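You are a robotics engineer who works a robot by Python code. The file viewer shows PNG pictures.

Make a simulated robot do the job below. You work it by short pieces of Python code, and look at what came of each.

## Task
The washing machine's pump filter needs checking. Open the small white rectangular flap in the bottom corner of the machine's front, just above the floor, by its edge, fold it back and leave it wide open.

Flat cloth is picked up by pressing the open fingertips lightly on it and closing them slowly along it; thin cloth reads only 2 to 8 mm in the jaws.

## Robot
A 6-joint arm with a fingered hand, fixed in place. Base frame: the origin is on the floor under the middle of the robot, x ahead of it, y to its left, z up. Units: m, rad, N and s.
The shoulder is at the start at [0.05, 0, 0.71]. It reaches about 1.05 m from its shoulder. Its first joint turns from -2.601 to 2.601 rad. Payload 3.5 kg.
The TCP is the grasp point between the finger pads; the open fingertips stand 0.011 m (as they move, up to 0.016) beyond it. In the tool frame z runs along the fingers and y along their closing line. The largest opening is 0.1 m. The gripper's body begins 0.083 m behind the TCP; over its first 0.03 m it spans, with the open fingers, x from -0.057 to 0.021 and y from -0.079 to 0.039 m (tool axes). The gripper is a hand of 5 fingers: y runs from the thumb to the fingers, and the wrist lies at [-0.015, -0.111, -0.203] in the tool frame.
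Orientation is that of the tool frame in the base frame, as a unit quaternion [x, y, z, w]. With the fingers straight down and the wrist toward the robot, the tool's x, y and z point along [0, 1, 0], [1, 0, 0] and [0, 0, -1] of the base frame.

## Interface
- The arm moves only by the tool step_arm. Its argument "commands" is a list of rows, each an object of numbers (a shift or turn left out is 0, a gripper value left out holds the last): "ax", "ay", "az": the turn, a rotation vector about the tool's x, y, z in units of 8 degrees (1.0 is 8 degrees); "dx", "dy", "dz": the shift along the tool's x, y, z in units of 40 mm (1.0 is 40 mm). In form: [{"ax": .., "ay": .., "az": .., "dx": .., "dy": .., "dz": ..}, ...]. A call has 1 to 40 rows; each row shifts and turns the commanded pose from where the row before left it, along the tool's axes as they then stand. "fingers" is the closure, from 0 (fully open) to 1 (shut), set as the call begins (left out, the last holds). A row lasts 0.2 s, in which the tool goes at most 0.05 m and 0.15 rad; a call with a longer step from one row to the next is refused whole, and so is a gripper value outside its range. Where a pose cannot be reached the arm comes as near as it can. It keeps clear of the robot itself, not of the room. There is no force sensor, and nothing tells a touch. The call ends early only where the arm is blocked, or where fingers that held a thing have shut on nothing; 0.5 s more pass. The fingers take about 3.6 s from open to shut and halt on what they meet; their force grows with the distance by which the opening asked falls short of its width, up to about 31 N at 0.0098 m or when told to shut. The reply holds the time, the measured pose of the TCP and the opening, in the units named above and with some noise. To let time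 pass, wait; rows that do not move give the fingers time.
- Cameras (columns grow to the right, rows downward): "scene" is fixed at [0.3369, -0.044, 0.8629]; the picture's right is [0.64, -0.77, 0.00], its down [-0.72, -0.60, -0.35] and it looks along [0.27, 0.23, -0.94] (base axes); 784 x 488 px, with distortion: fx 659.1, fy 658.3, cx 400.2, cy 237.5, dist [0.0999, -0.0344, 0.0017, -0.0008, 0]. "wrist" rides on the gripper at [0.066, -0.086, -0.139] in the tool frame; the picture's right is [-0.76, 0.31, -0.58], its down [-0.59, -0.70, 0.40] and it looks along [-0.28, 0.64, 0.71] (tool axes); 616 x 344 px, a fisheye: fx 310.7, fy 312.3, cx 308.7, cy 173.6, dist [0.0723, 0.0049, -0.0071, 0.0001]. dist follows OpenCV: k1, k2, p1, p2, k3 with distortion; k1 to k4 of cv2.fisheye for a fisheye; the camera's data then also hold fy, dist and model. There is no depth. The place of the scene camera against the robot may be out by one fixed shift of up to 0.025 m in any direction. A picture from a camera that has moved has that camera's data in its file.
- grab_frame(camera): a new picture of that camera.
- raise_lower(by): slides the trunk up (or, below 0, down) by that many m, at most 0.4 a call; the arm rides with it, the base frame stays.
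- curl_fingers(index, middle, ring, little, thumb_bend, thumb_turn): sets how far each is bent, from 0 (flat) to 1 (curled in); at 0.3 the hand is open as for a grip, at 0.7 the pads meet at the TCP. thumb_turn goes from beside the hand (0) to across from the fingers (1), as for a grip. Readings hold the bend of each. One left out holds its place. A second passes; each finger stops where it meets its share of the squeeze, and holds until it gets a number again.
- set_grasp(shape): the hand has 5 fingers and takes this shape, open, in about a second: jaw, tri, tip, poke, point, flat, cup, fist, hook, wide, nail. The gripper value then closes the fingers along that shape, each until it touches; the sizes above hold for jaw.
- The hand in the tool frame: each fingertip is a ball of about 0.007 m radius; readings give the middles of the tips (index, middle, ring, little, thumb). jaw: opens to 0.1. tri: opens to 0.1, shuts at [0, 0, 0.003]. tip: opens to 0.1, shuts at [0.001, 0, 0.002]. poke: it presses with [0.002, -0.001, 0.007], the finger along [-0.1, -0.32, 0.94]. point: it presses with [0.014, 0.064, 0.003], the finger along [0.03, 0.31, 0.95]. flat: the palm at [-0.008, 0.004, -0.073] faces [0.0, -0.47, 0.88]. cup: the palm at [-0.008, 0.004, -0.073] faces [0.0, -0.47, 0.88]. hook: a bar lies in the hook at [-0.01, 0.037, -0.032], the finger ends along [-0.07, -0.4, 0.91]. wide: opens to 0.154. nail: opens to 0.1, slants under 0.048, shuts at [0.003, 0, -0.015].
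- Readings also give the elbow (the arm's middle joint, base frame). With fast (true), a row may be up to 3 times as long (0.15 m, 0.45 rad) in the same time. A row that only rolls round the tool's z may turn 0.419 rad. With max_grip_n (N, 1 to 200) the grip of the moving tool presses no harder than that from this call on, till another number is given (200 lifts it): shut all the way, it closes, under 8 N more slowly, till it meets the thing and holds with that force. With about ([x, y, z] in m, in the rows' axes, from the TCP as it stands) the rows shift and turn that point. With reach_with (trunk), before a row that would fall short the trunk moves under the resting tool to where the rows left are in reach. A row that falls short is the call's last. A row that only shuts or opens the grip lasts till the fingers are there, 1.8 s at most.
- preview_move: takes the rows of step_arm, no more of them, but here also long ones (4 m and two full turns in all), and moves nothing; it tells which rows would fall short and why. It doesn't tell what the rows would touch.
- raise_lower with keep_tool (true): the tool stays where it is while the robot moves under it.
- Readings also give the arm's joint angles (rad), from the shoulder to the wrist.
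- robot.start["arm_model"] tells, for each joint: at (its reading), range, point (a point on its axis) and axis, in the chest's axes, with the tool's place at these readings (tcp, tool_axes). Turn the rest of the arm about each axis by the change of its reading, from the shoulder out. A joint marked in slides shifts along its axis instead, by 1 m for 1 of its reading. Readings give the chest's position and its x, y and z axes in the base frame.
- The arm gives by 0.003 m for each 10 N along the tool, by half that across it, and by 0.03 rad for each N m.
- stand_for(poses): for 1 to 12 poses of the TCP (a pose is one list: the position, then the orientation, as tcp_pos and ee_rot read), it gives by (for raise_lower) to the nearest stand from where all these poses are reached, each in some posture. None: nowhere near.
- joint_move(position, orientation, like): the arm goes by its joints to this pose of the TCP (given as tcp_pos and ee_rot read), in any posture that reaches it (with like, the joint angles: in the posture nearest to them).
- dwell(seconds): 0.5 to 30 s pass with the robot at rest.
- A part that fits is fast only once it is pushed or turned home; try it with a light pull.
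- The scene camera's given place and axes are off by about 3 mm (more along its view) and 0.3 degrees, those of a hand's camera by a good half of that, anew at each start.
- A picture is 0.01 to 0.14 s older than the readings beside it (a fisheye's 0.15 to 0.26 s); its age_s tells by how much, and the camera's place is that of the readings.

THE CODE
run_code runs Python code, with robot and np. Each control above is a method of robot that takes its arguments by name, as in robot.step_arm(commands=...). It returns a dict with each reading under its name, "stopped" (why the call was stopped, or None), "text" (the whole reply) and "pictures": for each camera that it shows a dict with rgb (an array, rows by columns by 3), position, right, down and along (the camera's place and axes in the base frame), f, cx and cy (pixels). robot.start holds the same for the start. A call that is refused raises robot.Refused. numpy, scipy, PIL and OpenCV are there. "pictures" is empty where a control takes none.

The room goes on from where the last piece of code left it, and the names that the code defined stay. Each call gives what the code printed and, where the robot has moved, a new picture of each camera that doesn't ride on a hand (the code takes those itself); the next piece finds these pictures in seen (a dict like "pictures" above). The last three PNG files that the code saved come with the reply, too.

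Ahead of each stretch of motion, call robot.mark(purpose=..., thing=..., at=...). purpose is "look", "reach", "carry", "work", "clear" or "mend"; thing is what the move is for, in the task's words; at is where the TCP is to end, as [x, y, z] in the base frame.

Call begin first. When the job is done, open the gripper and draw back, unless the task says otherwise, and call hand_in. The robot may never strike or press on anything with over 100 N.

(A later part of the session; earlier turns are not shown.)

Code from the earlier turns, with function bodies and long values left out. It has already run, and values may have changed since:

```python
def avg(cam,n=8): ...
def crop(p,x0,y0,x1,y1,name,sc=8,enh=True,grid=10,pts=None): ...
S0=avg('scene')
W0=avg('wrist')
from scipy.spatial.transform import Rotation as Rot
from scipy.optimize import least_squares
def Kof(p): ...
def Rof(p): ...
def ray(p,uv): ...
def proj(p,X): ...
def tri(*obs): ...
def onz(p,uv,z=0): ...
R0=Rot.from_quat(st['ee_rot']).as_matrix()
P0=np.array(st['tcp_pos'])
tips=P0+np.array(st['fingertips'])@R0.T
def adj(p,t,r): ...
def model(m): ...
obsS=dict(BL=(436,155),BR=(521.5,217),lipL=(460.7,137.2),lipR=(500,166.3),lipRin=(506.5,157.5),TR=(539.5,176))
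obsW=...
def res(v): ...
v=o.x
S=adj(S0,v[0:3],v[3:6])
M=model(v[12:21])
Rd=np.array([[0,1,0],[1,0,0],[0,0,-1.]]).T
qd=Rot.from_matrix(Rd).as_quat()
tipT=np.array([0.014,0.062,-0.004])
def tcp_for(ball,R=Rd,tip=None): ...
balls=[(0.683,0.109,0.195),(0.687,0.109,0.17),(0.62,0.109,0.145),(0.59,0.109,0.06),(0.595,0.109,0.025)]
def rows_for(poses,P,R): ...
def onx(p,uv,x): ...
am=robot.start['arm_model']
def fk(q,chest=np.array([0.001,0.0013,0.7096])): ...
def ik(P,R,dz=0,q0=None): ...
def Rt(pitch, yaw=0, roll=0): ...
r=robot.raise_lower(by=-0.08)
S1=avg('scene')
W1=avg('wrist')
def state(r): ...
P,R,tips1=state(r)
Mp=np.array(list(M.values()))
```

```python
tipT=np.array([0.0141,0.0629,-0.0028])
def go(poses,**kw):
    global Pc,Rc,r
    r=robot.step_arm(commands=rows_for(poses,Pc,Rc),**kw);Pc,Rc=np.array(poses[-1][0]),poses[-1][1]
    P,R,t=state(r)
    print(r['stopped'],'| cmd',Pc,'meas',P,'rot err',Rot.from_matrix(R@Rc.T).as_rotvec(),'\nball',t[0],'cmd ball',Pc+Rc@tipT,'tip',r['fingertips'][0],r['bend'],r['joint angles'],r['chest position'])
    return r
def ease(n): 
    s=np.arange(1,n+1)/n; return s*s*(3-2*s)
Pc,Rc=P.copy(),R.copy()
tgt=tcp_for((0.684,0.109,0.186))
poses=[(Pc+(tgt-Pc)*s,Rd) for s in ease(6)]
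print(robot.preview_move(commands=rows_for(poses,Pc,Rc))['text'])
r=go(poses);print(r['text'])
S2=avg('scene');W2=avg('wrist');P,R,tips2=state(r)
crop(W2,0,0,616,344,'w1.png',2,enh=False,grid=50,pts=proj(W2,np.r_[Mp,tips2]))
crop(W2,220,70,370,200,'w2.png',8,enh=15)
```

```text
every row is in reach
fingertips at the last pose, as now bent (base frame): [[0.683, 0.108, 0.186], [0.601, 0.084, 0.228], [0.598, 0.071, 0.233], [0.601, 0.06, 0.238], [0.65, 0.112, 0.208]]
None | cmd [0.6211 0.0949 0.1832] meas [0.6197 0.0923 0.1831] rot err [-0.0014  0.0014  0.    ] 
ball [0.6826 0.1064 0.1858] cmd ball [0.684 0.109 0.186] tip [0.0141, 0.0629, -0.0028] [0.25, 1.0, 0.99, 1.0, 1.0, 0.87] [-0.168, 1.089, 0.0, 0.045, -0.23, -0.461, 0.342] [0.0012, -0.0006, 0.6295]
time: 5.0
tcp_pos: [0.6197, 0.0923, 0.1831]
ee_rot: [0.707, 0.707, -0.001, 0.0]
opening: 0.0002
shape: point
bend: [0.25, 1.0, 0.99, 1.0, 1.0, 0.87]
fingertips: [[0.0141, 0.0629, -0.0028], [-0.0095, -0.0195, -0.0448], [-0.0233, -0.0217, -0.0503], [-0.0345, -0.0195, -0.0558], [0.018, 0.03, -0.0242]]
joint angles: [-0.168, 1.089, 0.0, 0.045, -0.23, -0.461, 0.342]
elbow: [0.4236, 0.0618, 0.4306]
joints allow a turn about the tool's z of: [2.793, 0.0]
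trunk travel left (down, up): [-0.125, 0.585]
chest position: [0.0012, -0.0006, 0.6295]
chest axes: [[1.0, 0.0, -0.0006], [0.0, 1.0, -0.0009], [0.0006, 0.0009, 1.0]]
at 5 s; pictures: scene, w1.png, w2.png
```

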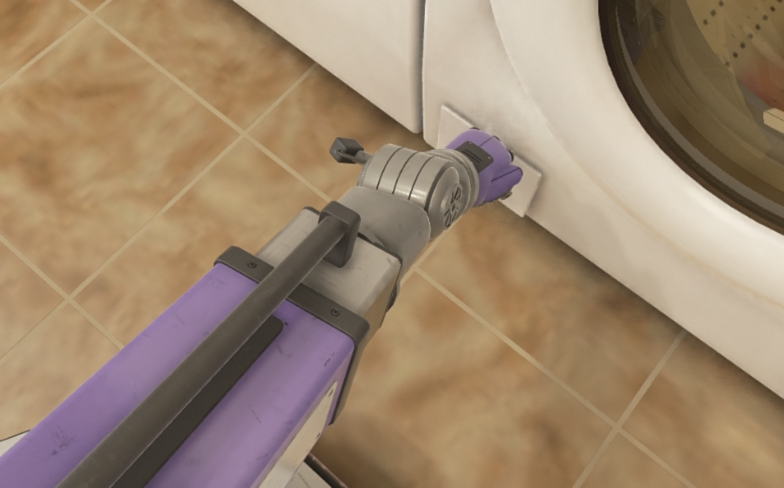

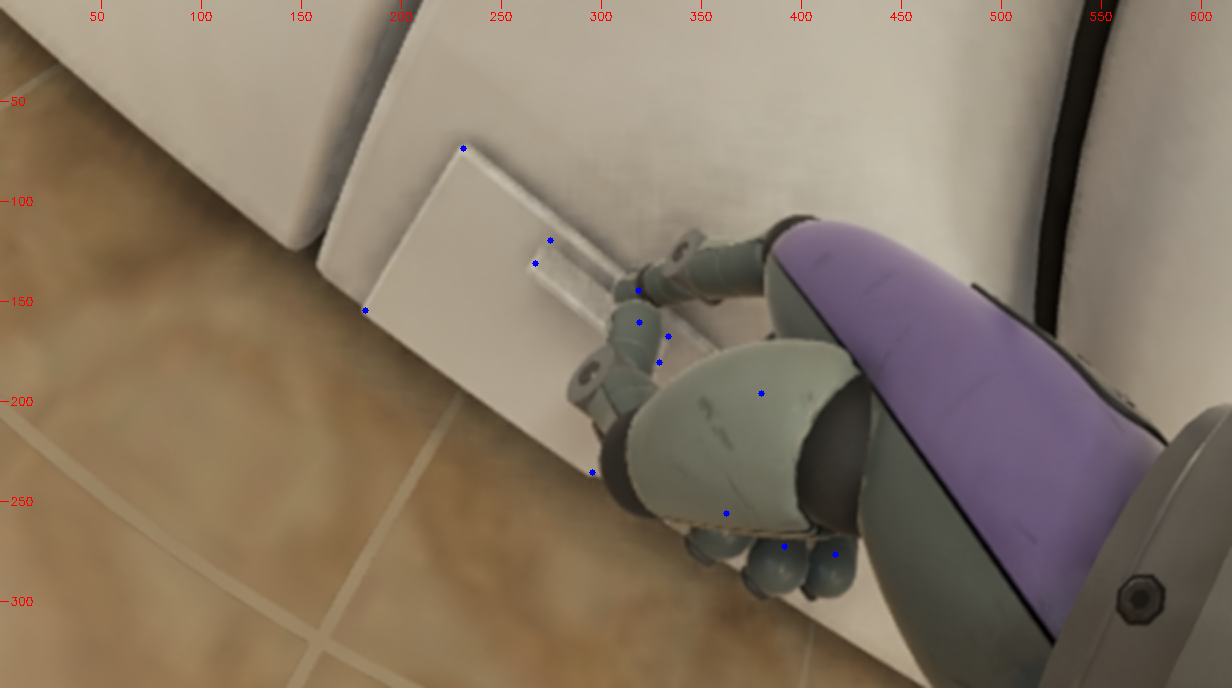

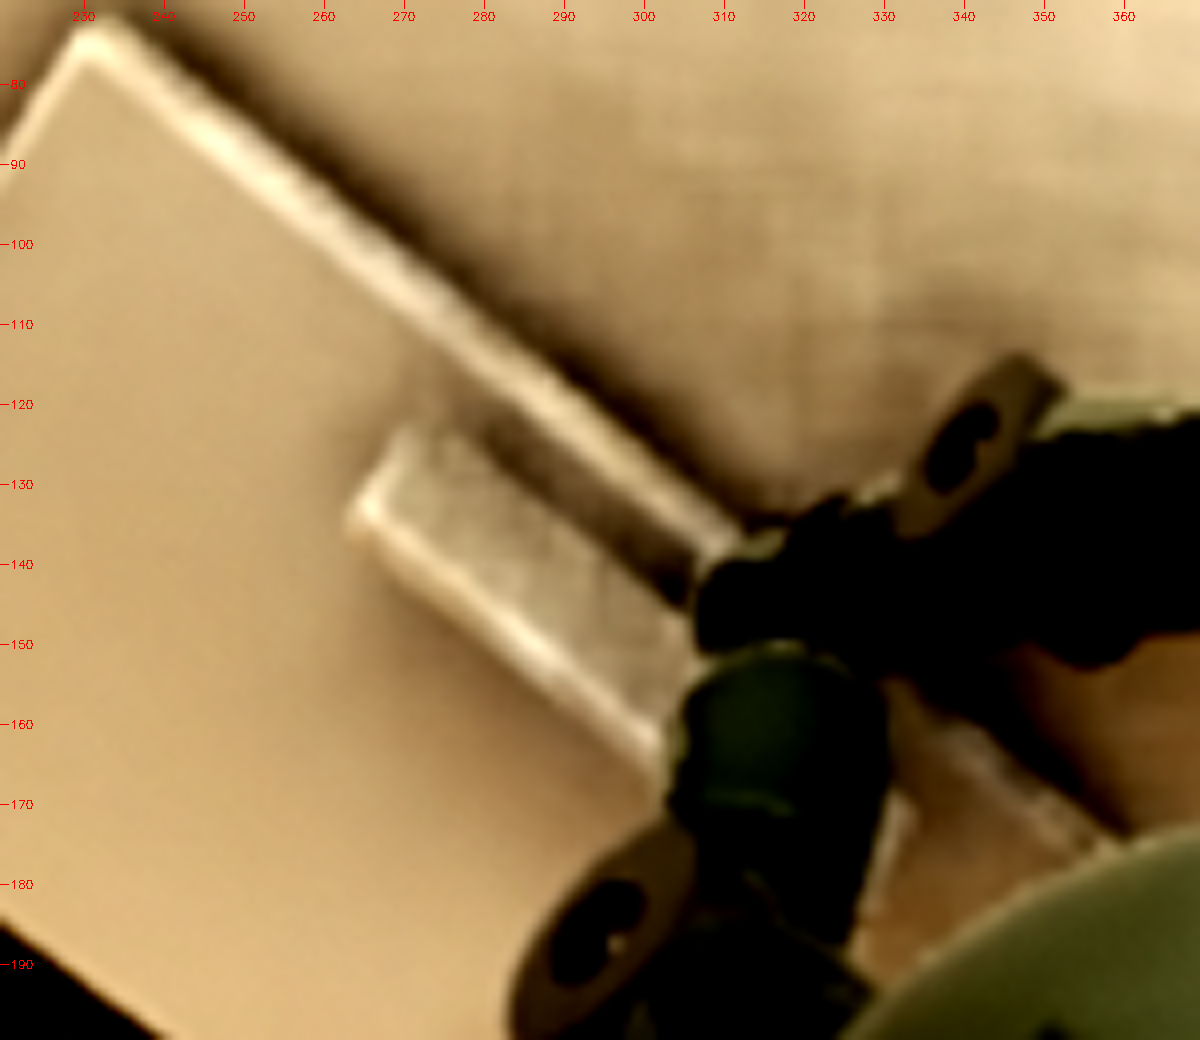

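```python
print(W2['position']-P, W1['position']-np.array([0.5983, 0.1631, 0.201]),W0['position']-P0)
print(W2['along'],W1['along'],W0['along'])
crop(W1,220,110,370,240,'w1.png',7,enh=25)
crop(W2,140,130,310,344,'w2.png',5,enh=1)
crop(W1,190,300,260,344,'w3.png',8,enh=1)
```

```text
[-0.086   0.0669  0.1394] [-0.085  0.065  0.138] [-0.0863  0.0669  0.1392]
[ 0.6414 -0.2844 -0.7125] [ 0.6409 -0.2857 -0.7124] [ 0.6399 -0.2858 -0.7133]
at 5 s; pictures: w1.png, w2.png, w3.png
```

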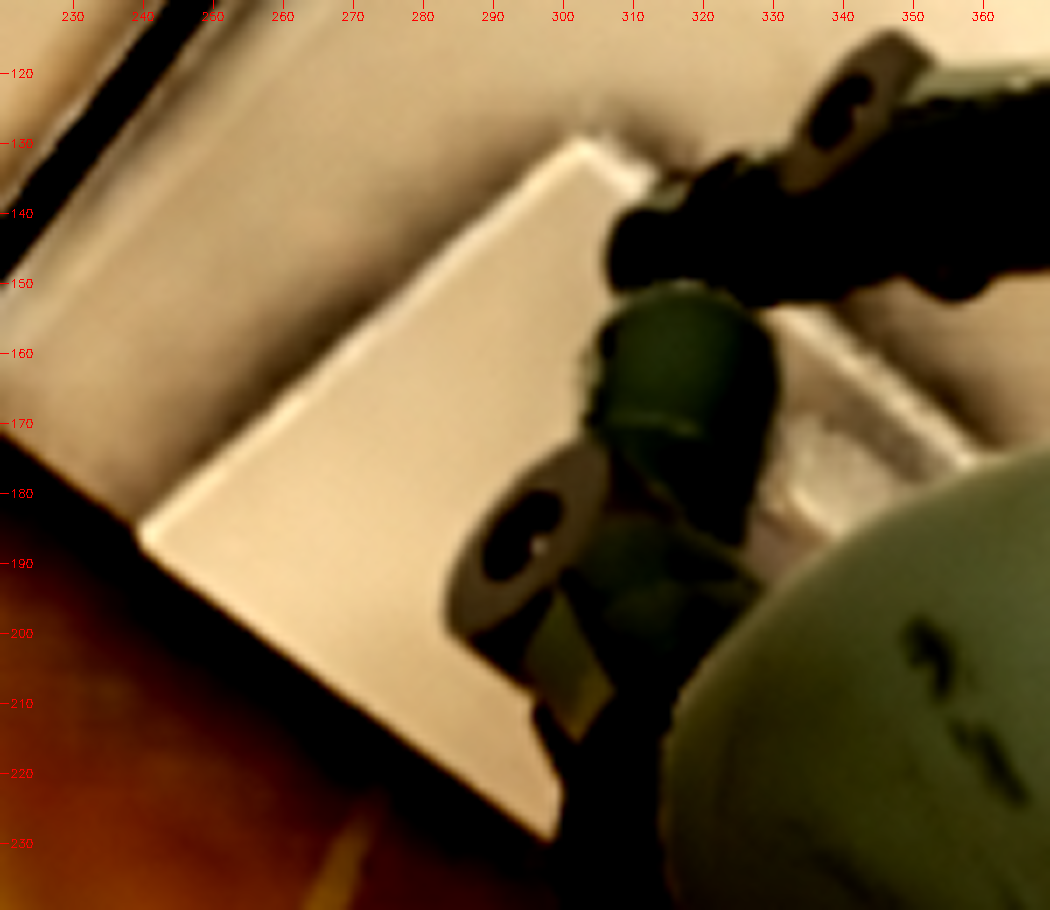

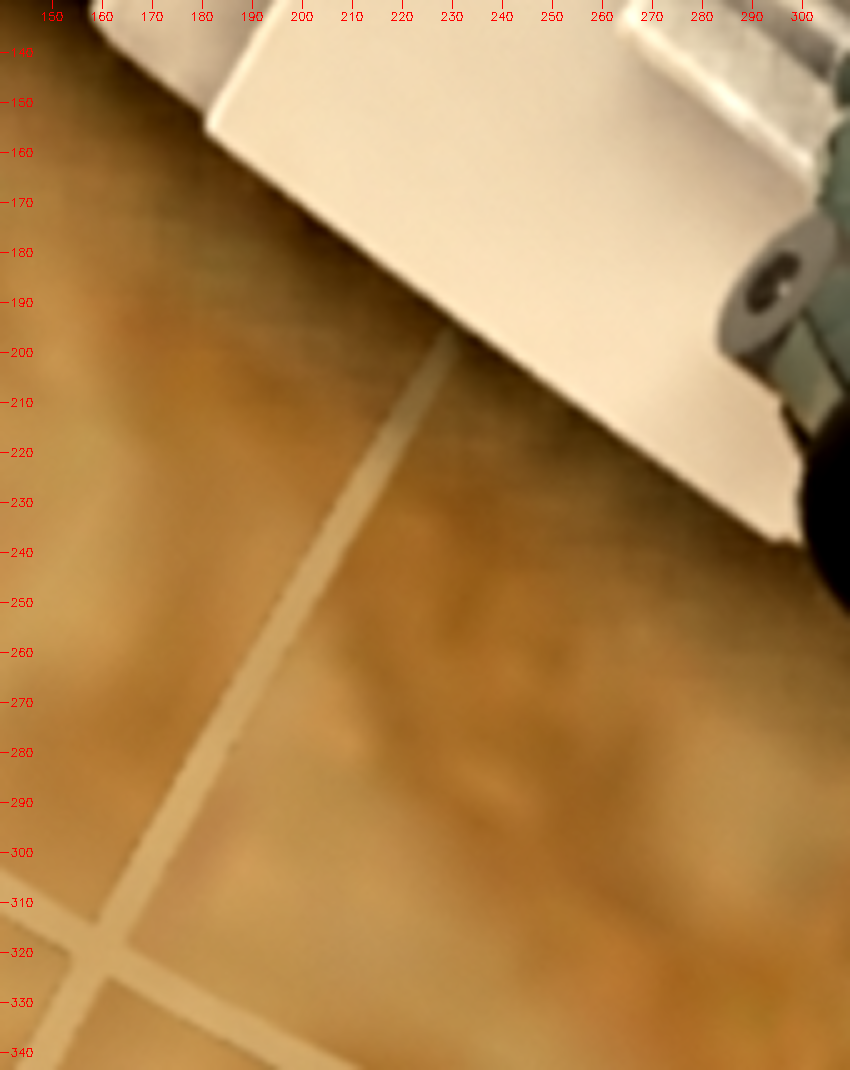

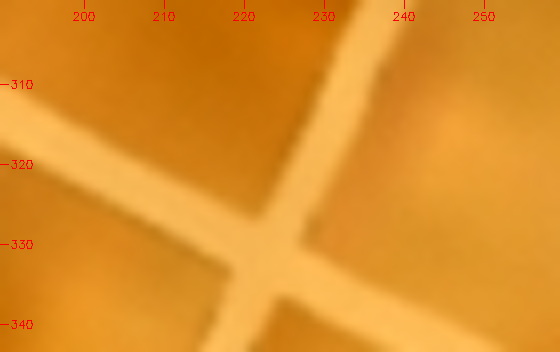

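```python
obsW1=dict(BL=(239.5,187.3),TL=(302.5,131.8),lipL=(332.3,179.5),lipLin=(336,168.5))
obsW2=dict(BL=(180.7,156),BR=(294,238),TL=(230.3,76),lipL=(264.7,132.5),lipLin=(272.5,121),lipRin=(333.5,170))
def res2(v):
    S=adj(S0,v[0:3],v[3:6]);M=model(v[12:21]);c=np.array([v[21],v[22],0])
    r=[v[0:3]/.015,v[3:6]/.004,v[6:9]/.002,v[9:12]/.003,v[25:34]/.0007]
    for k,u in obsS.items(): r.append((proj(S,M[k])[0]-u)/.7)
    for i,(Wi,ob,cr) in enumerate([(W0,obsW,(201.7,330.2)),(W1,obsW1,(223,331.5)),(W2,obsW2,(159.7,320.3))]):
        W=adj(Wi,v[6:9]+v[25+3*i:28+3*i],v[9:12])
        for k,u in ob.items(): r.append((proj(W,M[k])[0]-u)/.8)
        r.append((proj(W,c)[0]-cr)/.5)
    r.append((proj(S,c)[0]-(414,267))/.5)
    r.append((proj(S,tips[4])[0]-(361.5,168))/2)
    t=np.array([v[23],v[24],0])
    r.append((proj(S,c-t)[0]-(618,427))/1.5);r.append((proj(S,c+2*t)[0]-(90,14))/1.5)
    return np.concatenate(r)
o=least_squares(res2,np.r_[v[:25],np.zeros(9)]);v2=o.x;sd=np.sqrt(np.diag(np.linalg.inv(o.jac.T@o.jac)))
print(v2,sd,np.abs(o.fun).max(),sep='\n');M=model(v2[12:21]);print(M)
S=adj(S0,v2[0:3],v2[3:6])
Wc=adj(W2,v2[6:9],v2[9:12]);print(proj(Wc,tips2[0]),proj(adj(W0,v2[6:9],v2[9:12]),tips[:3]))
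print('top back corner',onz(Wc,(233,71.5),M['TL'][2]))
```

```text
[ 0.0018 -0.0128 -0.0035  0.0023  0.0035 -0.0008  0.0021  0.0002 -0.0007
 -0.0007 -0.0023  0.0003  0.6944  0.1091  0.0522 -0.0026  0.144   0.122
  0.0581  0.0138  0.1143  0.5633  0.1108 -0.001   0.325   0.0007  0.0002
  0.0003 -0.0008  0.0001  0.0001  0.0003 -0.0002 -0.0005]
[0.0035 0.0032 0.0051 0.0028 0.0034 0.0036 0.0016 0.0016 0.0017 0.0022
 0.0026 0.0028 0.0019 0.0017 0.002  0.0052 0.0011 0.0012 0.0006 0.0005
 0.0011 0.0017 0.0017 0.0015 0.0023 0.0005 0.0005 0.0006 0.0005 0.0005
 0.0006 0.0005 0.0005 0.0006]
1.493704278593171
{'BL': array([0.6946, 0.1811, 0.0522]), 'BR': array([0.6942, 0.0371, 0.0522]), 'TL': array([0.6946, 0.1811, 0.1742]), 'TR': array([0.6942, 0.0371, 0.1742]), 'lipL': array([0.6807, 0.1382, 0.1665]), 'lipR': array([0.6806, 0.0801, 0.1665]), 'lipRin': array([0.6943, 0.08  , 0.1665]), 'lipLin': array([0.6945, 0.1382, 0.1665])}
[[317.9283 147.1012]] [[320.9877 163.3167]
 [337.2079 178.2406]
 [357.8062 191.1277]]
top back corner [0.7005 0.1818 0.1742]
at 5 s; pictures: none, as the robot has not moved
```

```python
Pc=np.array([0.6200,0.0928,0.1829]);Rc=Rd.copy()
r=go([(tcp_for(b),Rd) for b in [(0.6850,0.1075,0.1810),(0.6862,0.108,0.1760),(0.6863,0.108,0.1725),(0.6863,0.108,0.1700)]])
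W3=avg('wrist',4)
crop(W3,220,50,370,190,'w2.png',7,enh=3)
```

```text
None | cmd [0.6234 0.0939 0.1672] meas [0.624  0.0957 0.1686] rot err [ 0.     -0.0028  0.    ] 
ball [0.688  0.1093 0.1716] cmd ball [0.6863 0.108  0.17  ] tip [0.0136, 0.064, -0.0028] [0.24, 1.0, 0.99, 1.0, 1.0, 0.87] [-0.171, 1.068, 0.0, 0.056, -0.246, -0.438, 0.361] [0.0012, -0.0006, 0.6295]
at 6 s; pictures: scene, w2.png
```

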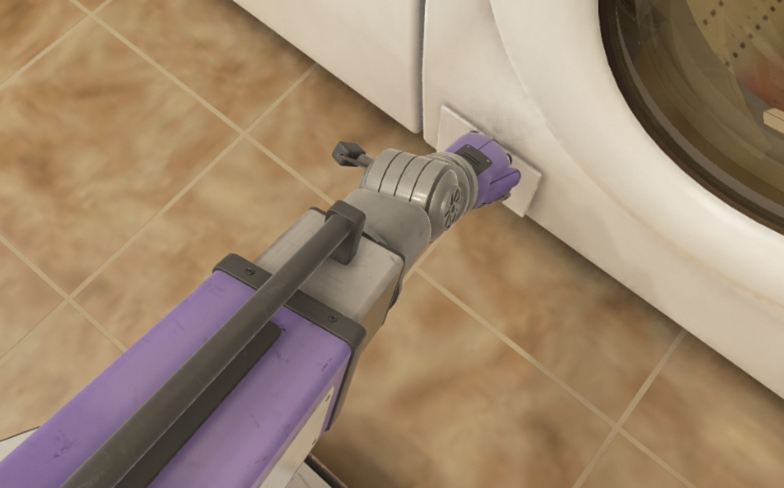

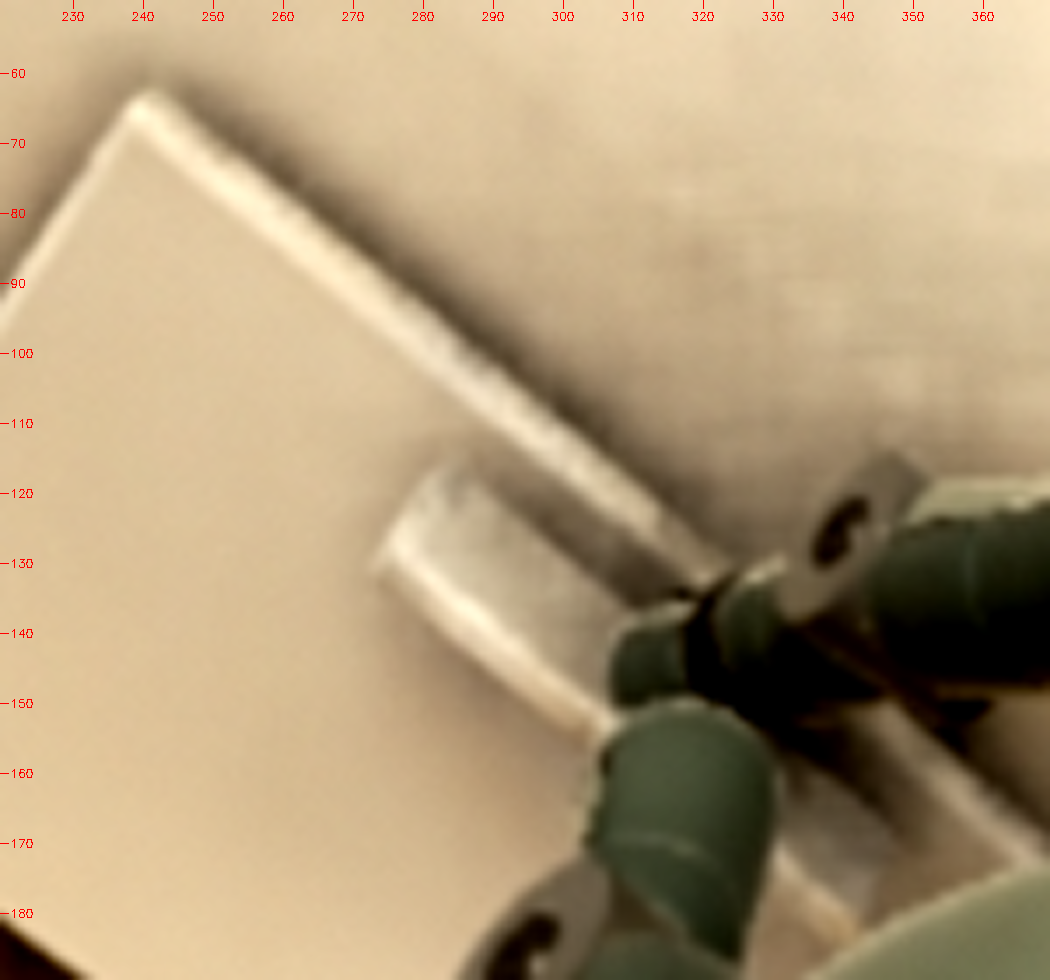

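```python
H=np.array([0.698,0.108,0.053])
def fl(th,u,w,y=0):  # u along flap from hinge, w outward (toward robot when shut)
    t=np.radians(th);return H+u*np.array([-np.sin(t),0,np.cos(t)])+w*np.array([-np.cos(t),0,-np.sin(t)])+np.array([0,y,0])
def flap_pts(th):
    return {k:fl(th,p[2]-H[2],H[0]-p[0],p[1]-H[1]) for k,p in M.items()}
robot.mark(purpose="work",thing="pump filter flap: pull its edge out",at=[float(x) for x in tcp_for(fl(28,0.115,0.0117))])
poses=[(tcp_for(fl(th,u,0.0117)),Rd) for th,u in [(0.5,0.1155),(2,0.115),(4,0.115),(6.5,0.115),(9,0.115),(12,0.115),(15,0.115)]]
print(robot.preview_move(commands=rows_for(poses+[(tcp_for(fl(th,0.115,0.0117)),Rd) for th in (20,25,30,35)],Pc,Rc))['text'])
r=go(poses)
W4=avg('wrist',4)
crop(W4,150,30,400,250,'w2.png',4,enh=3,grid=20,pts=proj(adj(W4,v2[6:9],v2[9:12]),list(flap_pts(15).values())))
```

```text
every row is in reach
fingertips at the last pose, as now bent (base frame): [[0.624, 0.109, 0.142], [0.541, 0.085, 0.183], [0.538, 0.072, 0.188], [0.541, 0.061, 0.193], [0.59, 0.113, 0.163]]
None | cmd [0.594  0.0939 0.1583] meas [0.5934 0.0948 0.1596] rot err [ 0.0042 -0.0099  0.    ] 
ball [0.656 0.109 0.163] cmd ball [0.6569 0.108  0.1611] tip [0.0142, 0.0626, -0.0027] [0.26, 1.0, 0.99, 1.0, 1.0, 0.87] [-0.182, 1.025, 0.0, 0.033, -0.291, -0.389, 0.415] [0.0009, -0.0006, 0.6295]
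at 8 s; pictures: scene, w2.png
```

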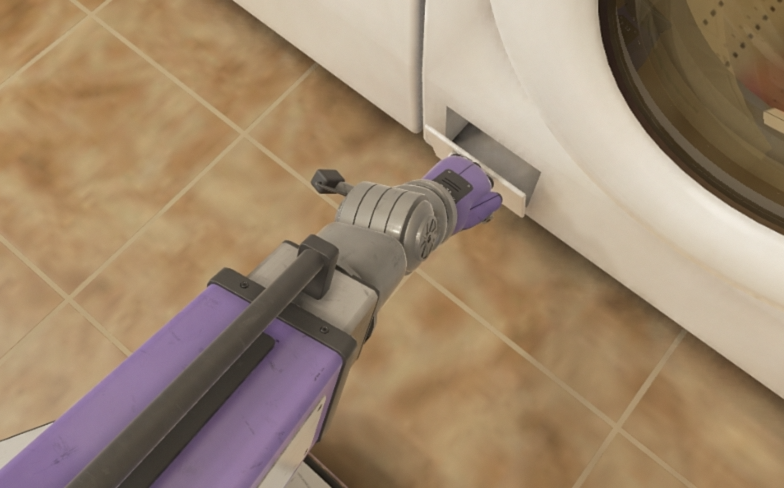

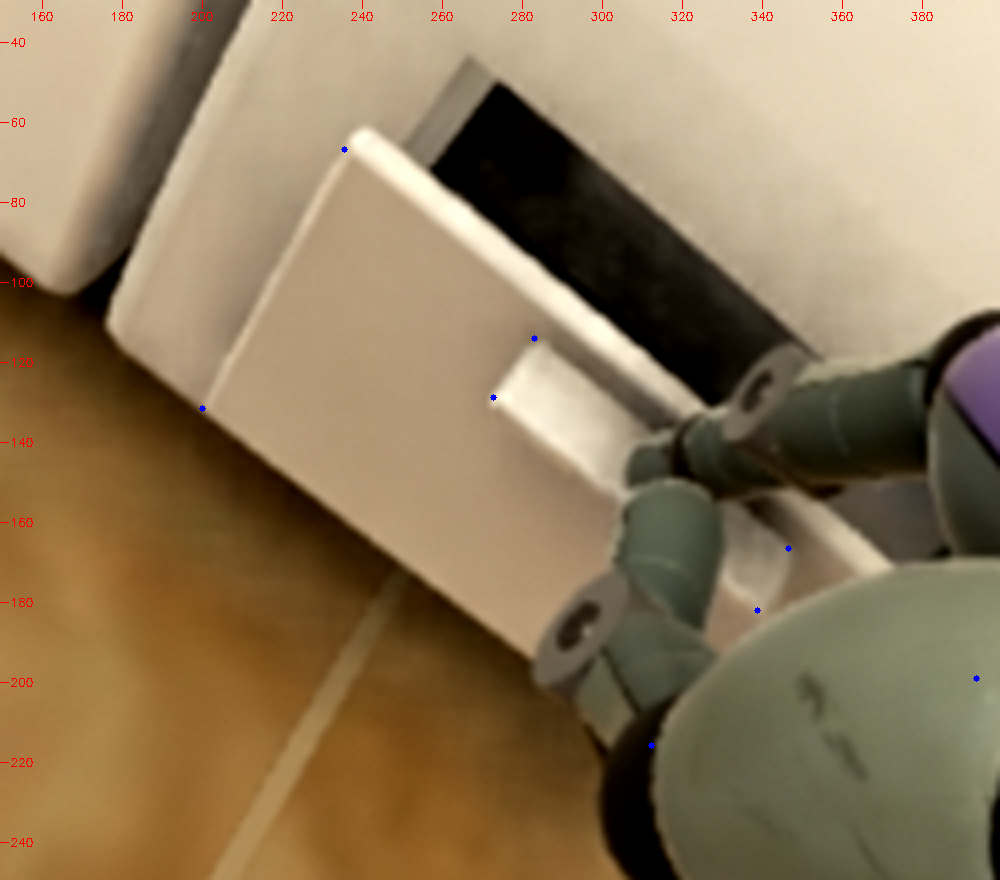

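```python
poses=[(tcp_for(fl(th,u,w)),Rd) for th,u,w in [(18,0.115,0.0117),(22,0.115,0.0117),(26,0.115,0.0117),(30,0.1155,0.0117),(32,0.117,0.012),(32,0.124,0.0125),(32,0.132,0.010)]]
r=go(poses)
def angle(Wp,uv,key='TL'):
    Wa=adj(Wp,v2[6:9],v2[9:12]) if Wp['model']=='fisheye' else adj(Wp,v2[0:3],v2[3:6])
    ths=np.arange(-5,130,.25);e=[np.linalg.norm(proj(Wa,flap_pts(t)[key])[0]-uv) for t in ths];i=np.argmin(e);return ths[i],e[i]
W5=avg('wrist',4)
crop(W5,150,30,400,250,'w2.png',4,enh=3,grid=20,pts=proj(adj(W5,v2[6:9],v2[9:12]),list(flap_pts(32).values())))
```

```text
None | cmd [0.5567 0.0939 0.1568] meas [0.5586 0.0953 0.1567] rot err [0.0014 0.0014 0.    ] 
ball [0.6204 0.1093 0.1599] cmd ball [0.6196 0.108  0.1596] tip [0.014, 0.0618, -0.0033] [0.27, 1.0, 0.99, 1.0, 1.0, 0.87] [-0.199, 0.983, 0.0, 0.005, -0.335, -0.363, 0.476] [0.0012, -0.0006, 0.6294]
at 10 s; pictures: scene, w2.png
```

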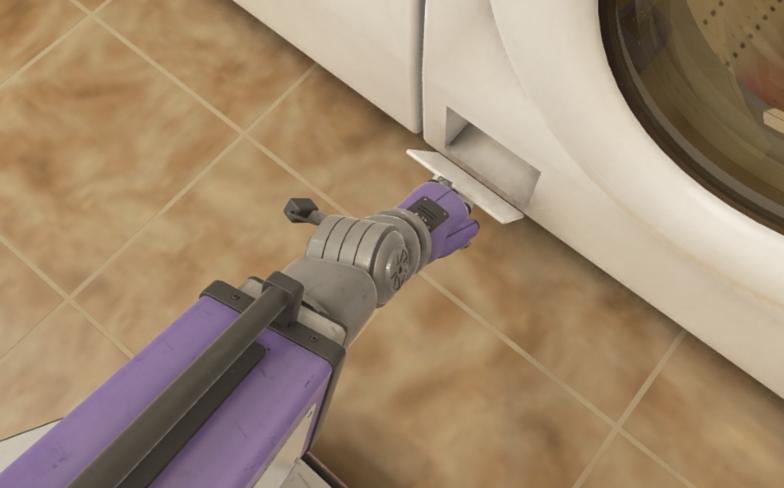

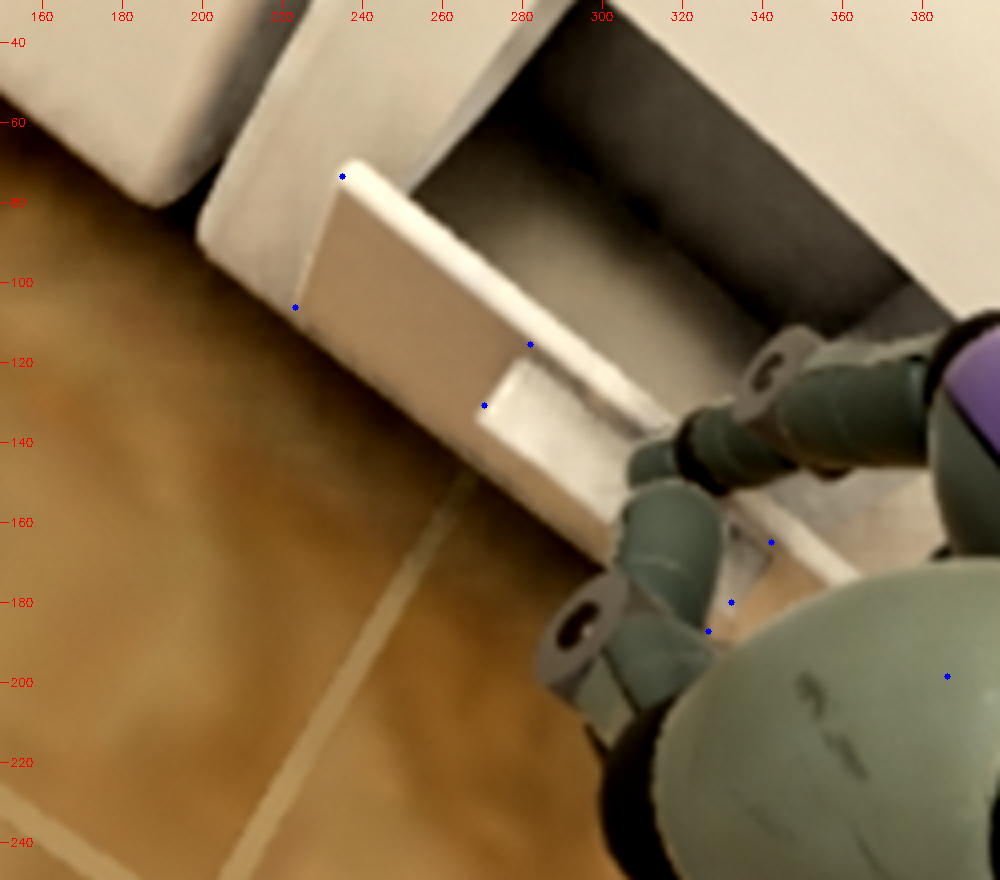

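```python
S5=avg('scene',4)
crop(S5,390,95,560,240,'s1.png',6,enh=3,pts=proj(S,[flap_pts(32)[k] for k in('TL','TR')]))
def pose_f(th,u,w,pit): R=Rt(pit);return (tcp_for(fl(th,u,w),R),R)
plan=[(32,0.134,0.002,-1),(32,0.132,-0.008,-2.5),(32,0.123,-0.014,-4),(32,0.113,-0.014,-5.5),(36,0.110,-0.011,-7.5),(42,0.109,-0.0095,-10),(49,0.108,-0.0095,-13),(56,0.107,-0.0095,-16),(63,0.106,-0.0095,-19),(70,0.105,-0.0095,-22),(77,0.104,-0.0095,-24.5),(82,0.103,-0.0095,-26.5),(85,0.103,-0.0095,-27.5)]
ext=[(90,0.103,-0.0095,-29),(97,0.103,-0.0095,-31),(105,0.103,-0.0095,-33)]
poses=[pose_f(*p) for p in plan]
for p in plan+ext: print(p,ik(*pose_f(*p),dz=-0.08).round(3))
print(robot.preview_move(commands=rows_for(poses+[pose_f(*p) for p in ext],Pc,Rc))['text'])
```

```text
(32, 0.134, 0.002, -1) [-0.191  1.005 -0.     0.007 -0.292 -0.401  0.424]
(32, 0.132, -0.008, -2.5) [-0.184  1.034 -0.     0.016 -0.242 -0.452  0.37 ]
(32, 0.123, -0.014, -4) [-0.178  1.049  0.     0.029 -0.208 -0.49   0.333]
(32, 0.113, -0.014, -5.5) [-0.173  1.052  0.     0.04  -0.185 -0.517  0.309]
(36, 0.11, -0.011, -7.5) [-0.173  1.048 -0.     0.041 -0.166 -0.546  0.293]
(42, 0.109, -0.0095, -10) [-0.174  1.044  0.     0.042 -0.144 -0.584  0.275]
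(49, 0.108, -0.0095, -13) [-0.173  1.043  0.     0.046 -0.12  -0.633  0.254]
(56, 0.107, -0.0095, -16) [-0.171  1.04   0.     0.051 -0.098 -0.681  0.236]
(63, 0.106, -0.0095, -19) [-0.169  1.036  0.     0.059 -0.079 -0.729  0.22 ]
(70, 0.105, -0.0095, -22) [-0.166  1.033  0.     0.069 -0.062 -0.776  0.205]
(77, 0.104, -0.0095, -24.5) [-0.163  1.026 -0.     0.08  -0.05  -0.812  0.194]
(82, 0.103, -0.0095, -26.5) [-0.161  1.023 -0.     0.09  -0.04  -0.843  0.185]
(85, 0.103, -0.0095, -27.5) [-0.16   1.02  -0.     0.095 -0.036 -0.857  0.181]
(90, 0.103, -0.0095, -29) [-0.158  1.014  0.     0.103 -0.03  -0.877  0.175]
(97, 0.103, -0.0095, -31) [-0.155  1.006 -0.     0.116 -0.022 -0.903  0.168]
(105, 0.103, -0.0095, -33) [-0.152  0.997  0.     0.132 -0.014 -0.929  0.16 ]
every row is in reach
fingertips at the last pose, as now bent (base frame): [[0.597, 0.109, 0.037], [0.551, 0.085, 0.116], [0.551, 0.072, 0.122], [0.556, 0.061, 0.124], [0.581, 0.113, 0.073]]
at 10 s; pictures: scene, s1.png
```

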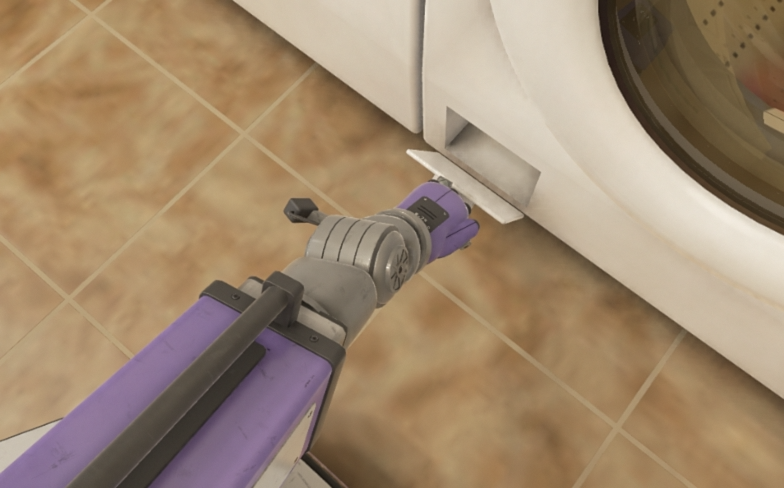

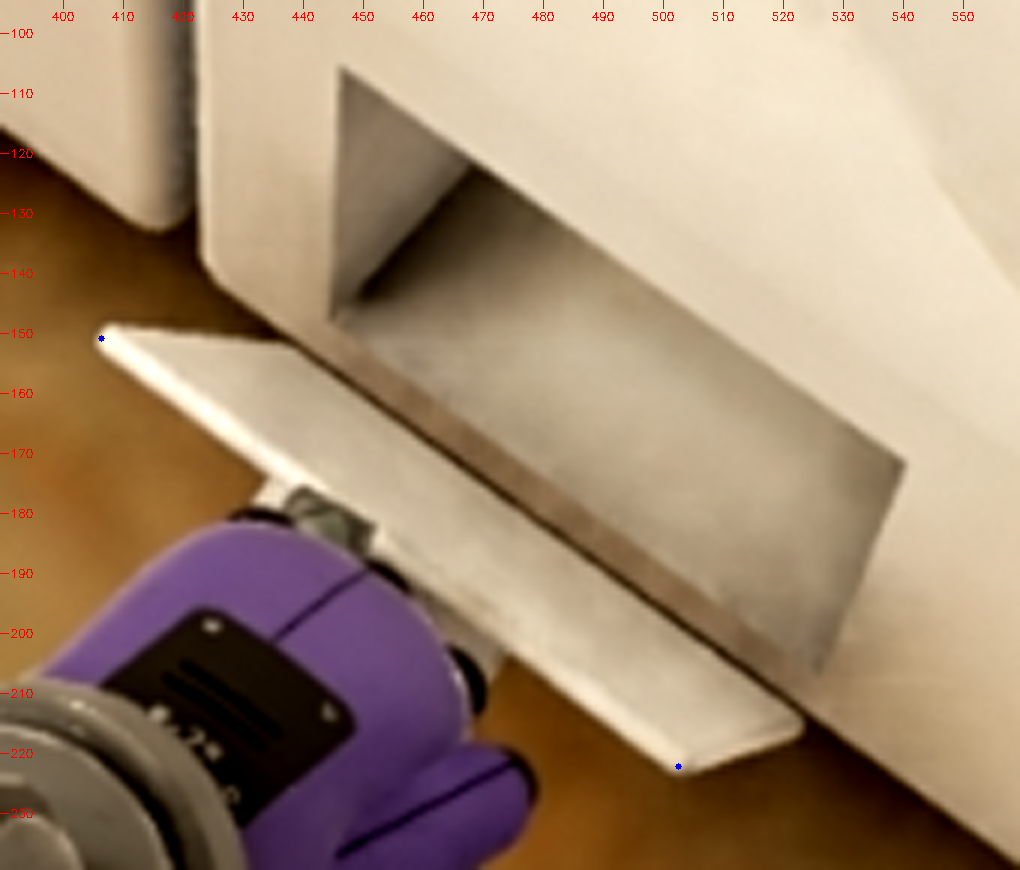

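```python
plan=[(a,b,c,d*0.88) for a,b,c,d in plan]
poses=[pose_f(*p) for p in plan]
pv=robot.preview_move(commands=rows_for(poses+[pose_f(a,b,c,d*.88) for a,b,c,d in ext],Pc,Rc))['text'];print(pv)
assert pv.startswith('every')
robot.mark(purpose="work",thing="pump filter flap: fold it back by its edge",at=[float(x) for x in poses[-1][0]])
r=go(poses)
W6=avg('wrist',4);S6=avg('scene',4)
crop(W6,150,0,450,250,'w2.png',4,enh=3,grid=20,pts=proj(adj(W6,v2[6:9],v2[9:12]),list(flap_pts(85).values())))
crop(S6,350,95,560,290,'s1.png',5,enh=3,pts=proj(S,[flap_pts(85)[k] for k in('TL','TR')]))
```

```text
every row is in reach
fingertips at the last pose, as now bent (base frame): [[0.597, 0.109, 0.038], [0.546, 0.085, 0.113], [0.545, 0.072, 0.118], [0.55, 0.061, 0.121], [0.579, 0.113, 0.071]]
None | cmd [0.5377 0.0939 0.0947] meas [0.5391 0.0961 0.0951] rot err [-0.0003 -0.0007 -0.0014] 
ball [0.5969 0.11   0.0728] cmd ball [0.5962 0.108  0.0714] tip [0.014, 0.0618, -0.0033] [0.27, 1.0, 0.99, 1.0, 1.0, 0.87] [-0.169, 1.004, 0.0, 0.086, -0.052, -0.782, 0.202] [0.0012, -0.0006, 0.6295]
at 13 s; pictures: scene, w2.png, s1.png
```

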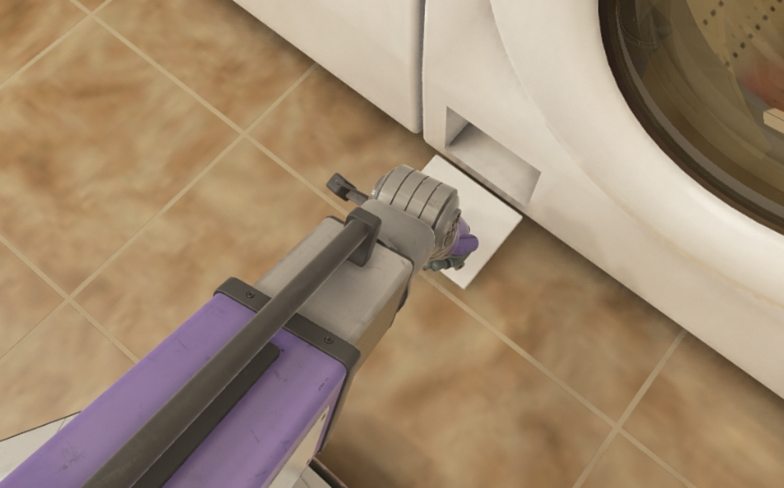

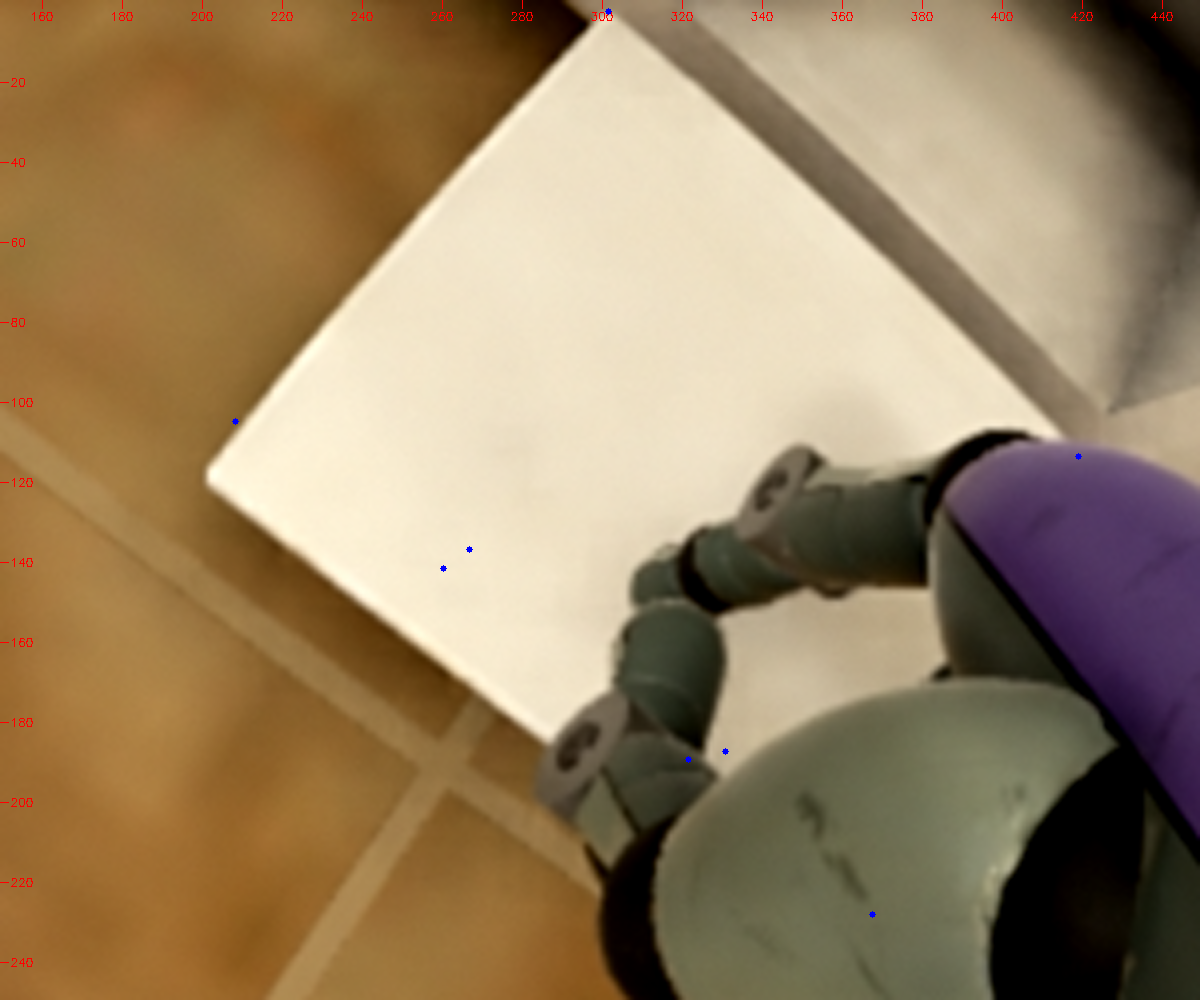

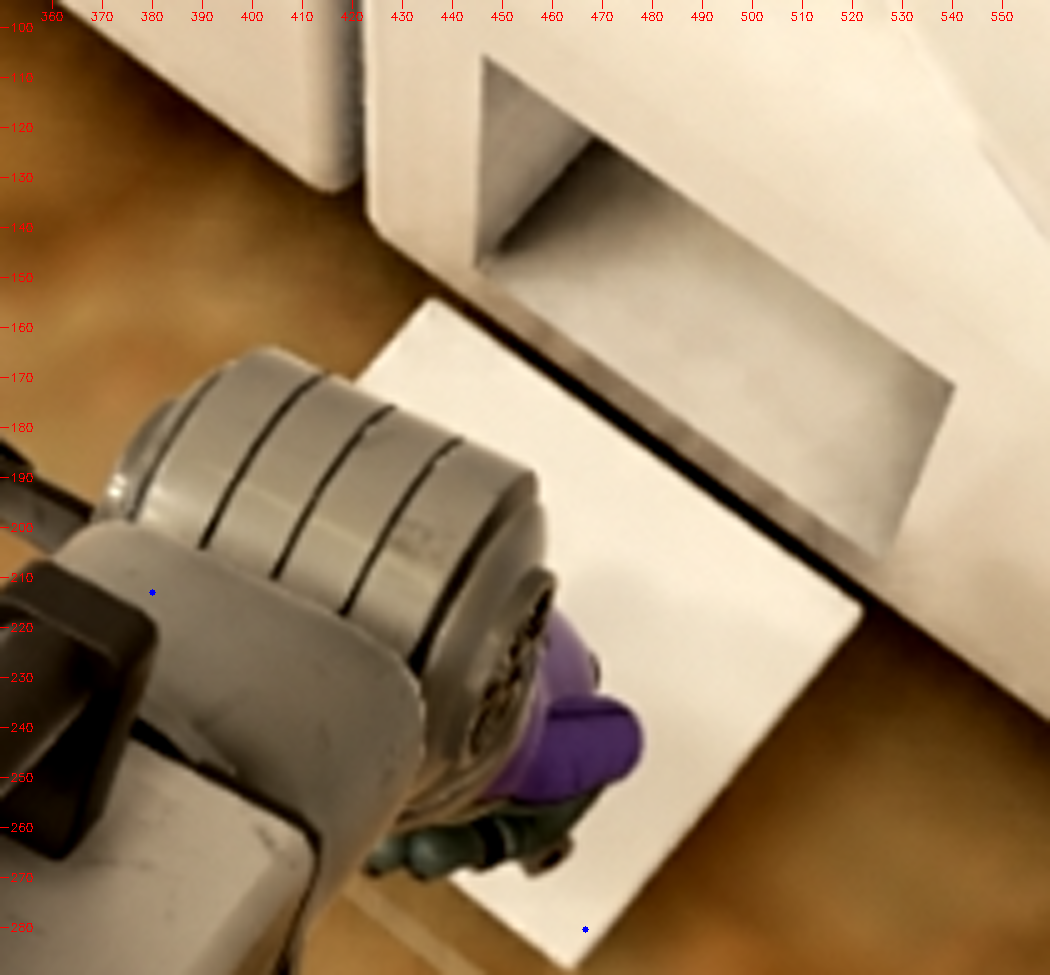

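```python
def ony(p,uv,y):
    o,d=ray(p,uv); return o+d*(y-o[1])/d[1]
def edge(Wp,uvw,uvs):
    Wa=adj(Wp,v2[6:9],v2[9:12])
    f=lambda a:np.r_[proj(Wa,[a[0]+.0002,0.1811,a[1]])[0]-uvw,proj(S,[a[0]-.0002,0.0371,a[1]])[0]-uvs]
    o=least_squares(f,[0.57,0.05]);return o.x,o.fun
print(edge(W6,(200.8,119),(463.5,289)))
Wa=adj(W6,v2[6:9],v2[9:12])
print('left side edge',[ony(Wa,uv,0.1811) for uv in [(201,117.5),(250,56),(296.5,5)]])
print('hinge end',ony(S,(436,154),0.1811),ony(S,(522.5,216.5),0.0371),onz(S,(436,154),0.056),onz(S,(522.5,216.5),0.056))
print('floor cross',onz(Wa,(259.5,191)))
crop(W6,0,0,616,344,'w1.png',2,enh=False,grid=50)
```

```text
(array([0.5727, 0.0348]), array([ 0.5296,  0.3798, -0.7635, -0.5573]))
left side edge [array([0.5711, 0.1811, 0.0456]), array([0.6226, 0.1811, 0.0606]), array([0.6796, 0.1811, 0.0651])]
hinge end [0.695  0.1811 0.0528] [0.7021 0.0371 0.038 ] [0.6936 0.1802 0.056 ] [0.6942 0.035  0.056 ]
floor cross [0.5626 0.1097 0.    ]
at 13 s; pictures: w1.png
```

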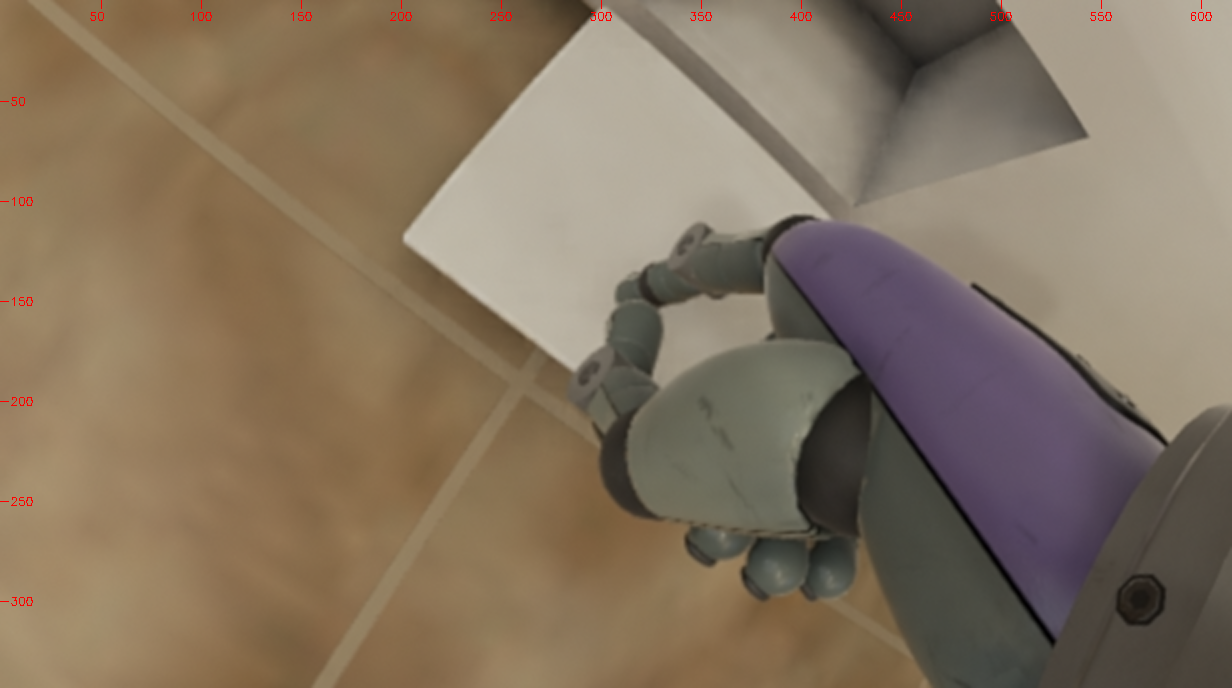

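```python
tgt=Pc+np.array([-0.015,0,0.135])
robot.mark(purpose="clear",thing="pump filter flap",at=[float(x) for x in tgt])
poses=[(Pc+(tgt-Pc)*s,Rc) for s in ease(7)]
pv=robot.preview_move(commands=rows_for(poses,Pc,Rc))['text'];print(pv);assert pv.startswith('every')
r=go(poses)
r=robot.set_grasp(shape='jaw');print(r['text'])
W7=avg('wrist',4);S7=avg('scene',4)
Wa=adj(W7,v2[6:9],v2[9:12])
cand=[[0.5729,0.1811,0.035],[0.5725,0.0371,0.035],[0.694,0.1811,0.056],[0.694,0.0371,0.056]]
print(proj(Wa,cand))
crop(W7,0,0,616,344,'w1.png',2,enh=False,grid=50)
crop(W7,140,60,360,260,'w2.png',5,enh=2,grid=20,pts=proj(Wa,cand))
```

```text
every row is in reach
fingertips at the last pose, as now bent (base frame): [[0.581, 0.109, 0.209], [0.524, 0.085, 0.279], [0.524, 0.072, 0.285], [0.528, 0.061, 0.288], [0.561, 0.113, 0.241]]
None | cmd [0.5227 0.0939 0.2297] meas [0.5243 0.0951 0.2293] rot err [-0.0003 -0.0034 -0.0014] 
ball [0.5821 0.109  0.2072] cmd ball [0.5812 0.108  0.2064] tip [0.014, 0.0618, -0.0033] [0.27, 1.0, 0.99, 1.0, 1.0, 0.87] [-0.175, 1.22, 0.0, 0.012, -0.045, -0.997, 0.195] [0.0012, -0.0006, 0.6295]
time: 15.9
tcp_pos: [0.5242, 0.095, 0.229]
ee_rot: [0.691, 0.692, -0.147, -0.149]
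opening: 0.0958
shape: jaw
bend: [0.3, 0.37, 0.35, 0.41, 0.31, 0.98]
fingertips: [[0.0066, 0.0561, -0.0005], [-0.0105, 0.0475, 0.0043], [-0.0271, 0.0491, 0.0032], [-0.0444, 0.0452, -0.0172], [0.0008, -0.0535, 0.0039]]
joint angles: [-0.175, 1.22, 0.0, 0.012, -0.044, -0.997, 0.194]
elbow: [0.4132, 0.066, 0.4958]
trunk travel left (down, up): [-0.125, 0.585]
chest position: [0.0012, -0.0006, 0.6295]
chest axes: [[1.0, 0.0, -0.0005], [0.0, 1.0, -0.0009], [0.0005, 0.0009, 1.0]]
[[199.8525 139.2709]
 [297.0235 211.7451]
 [264.9141  57.8041]
 [352.6155 132.4452]]
at 16 s; pictures: scene, w1.png, w2.png
```

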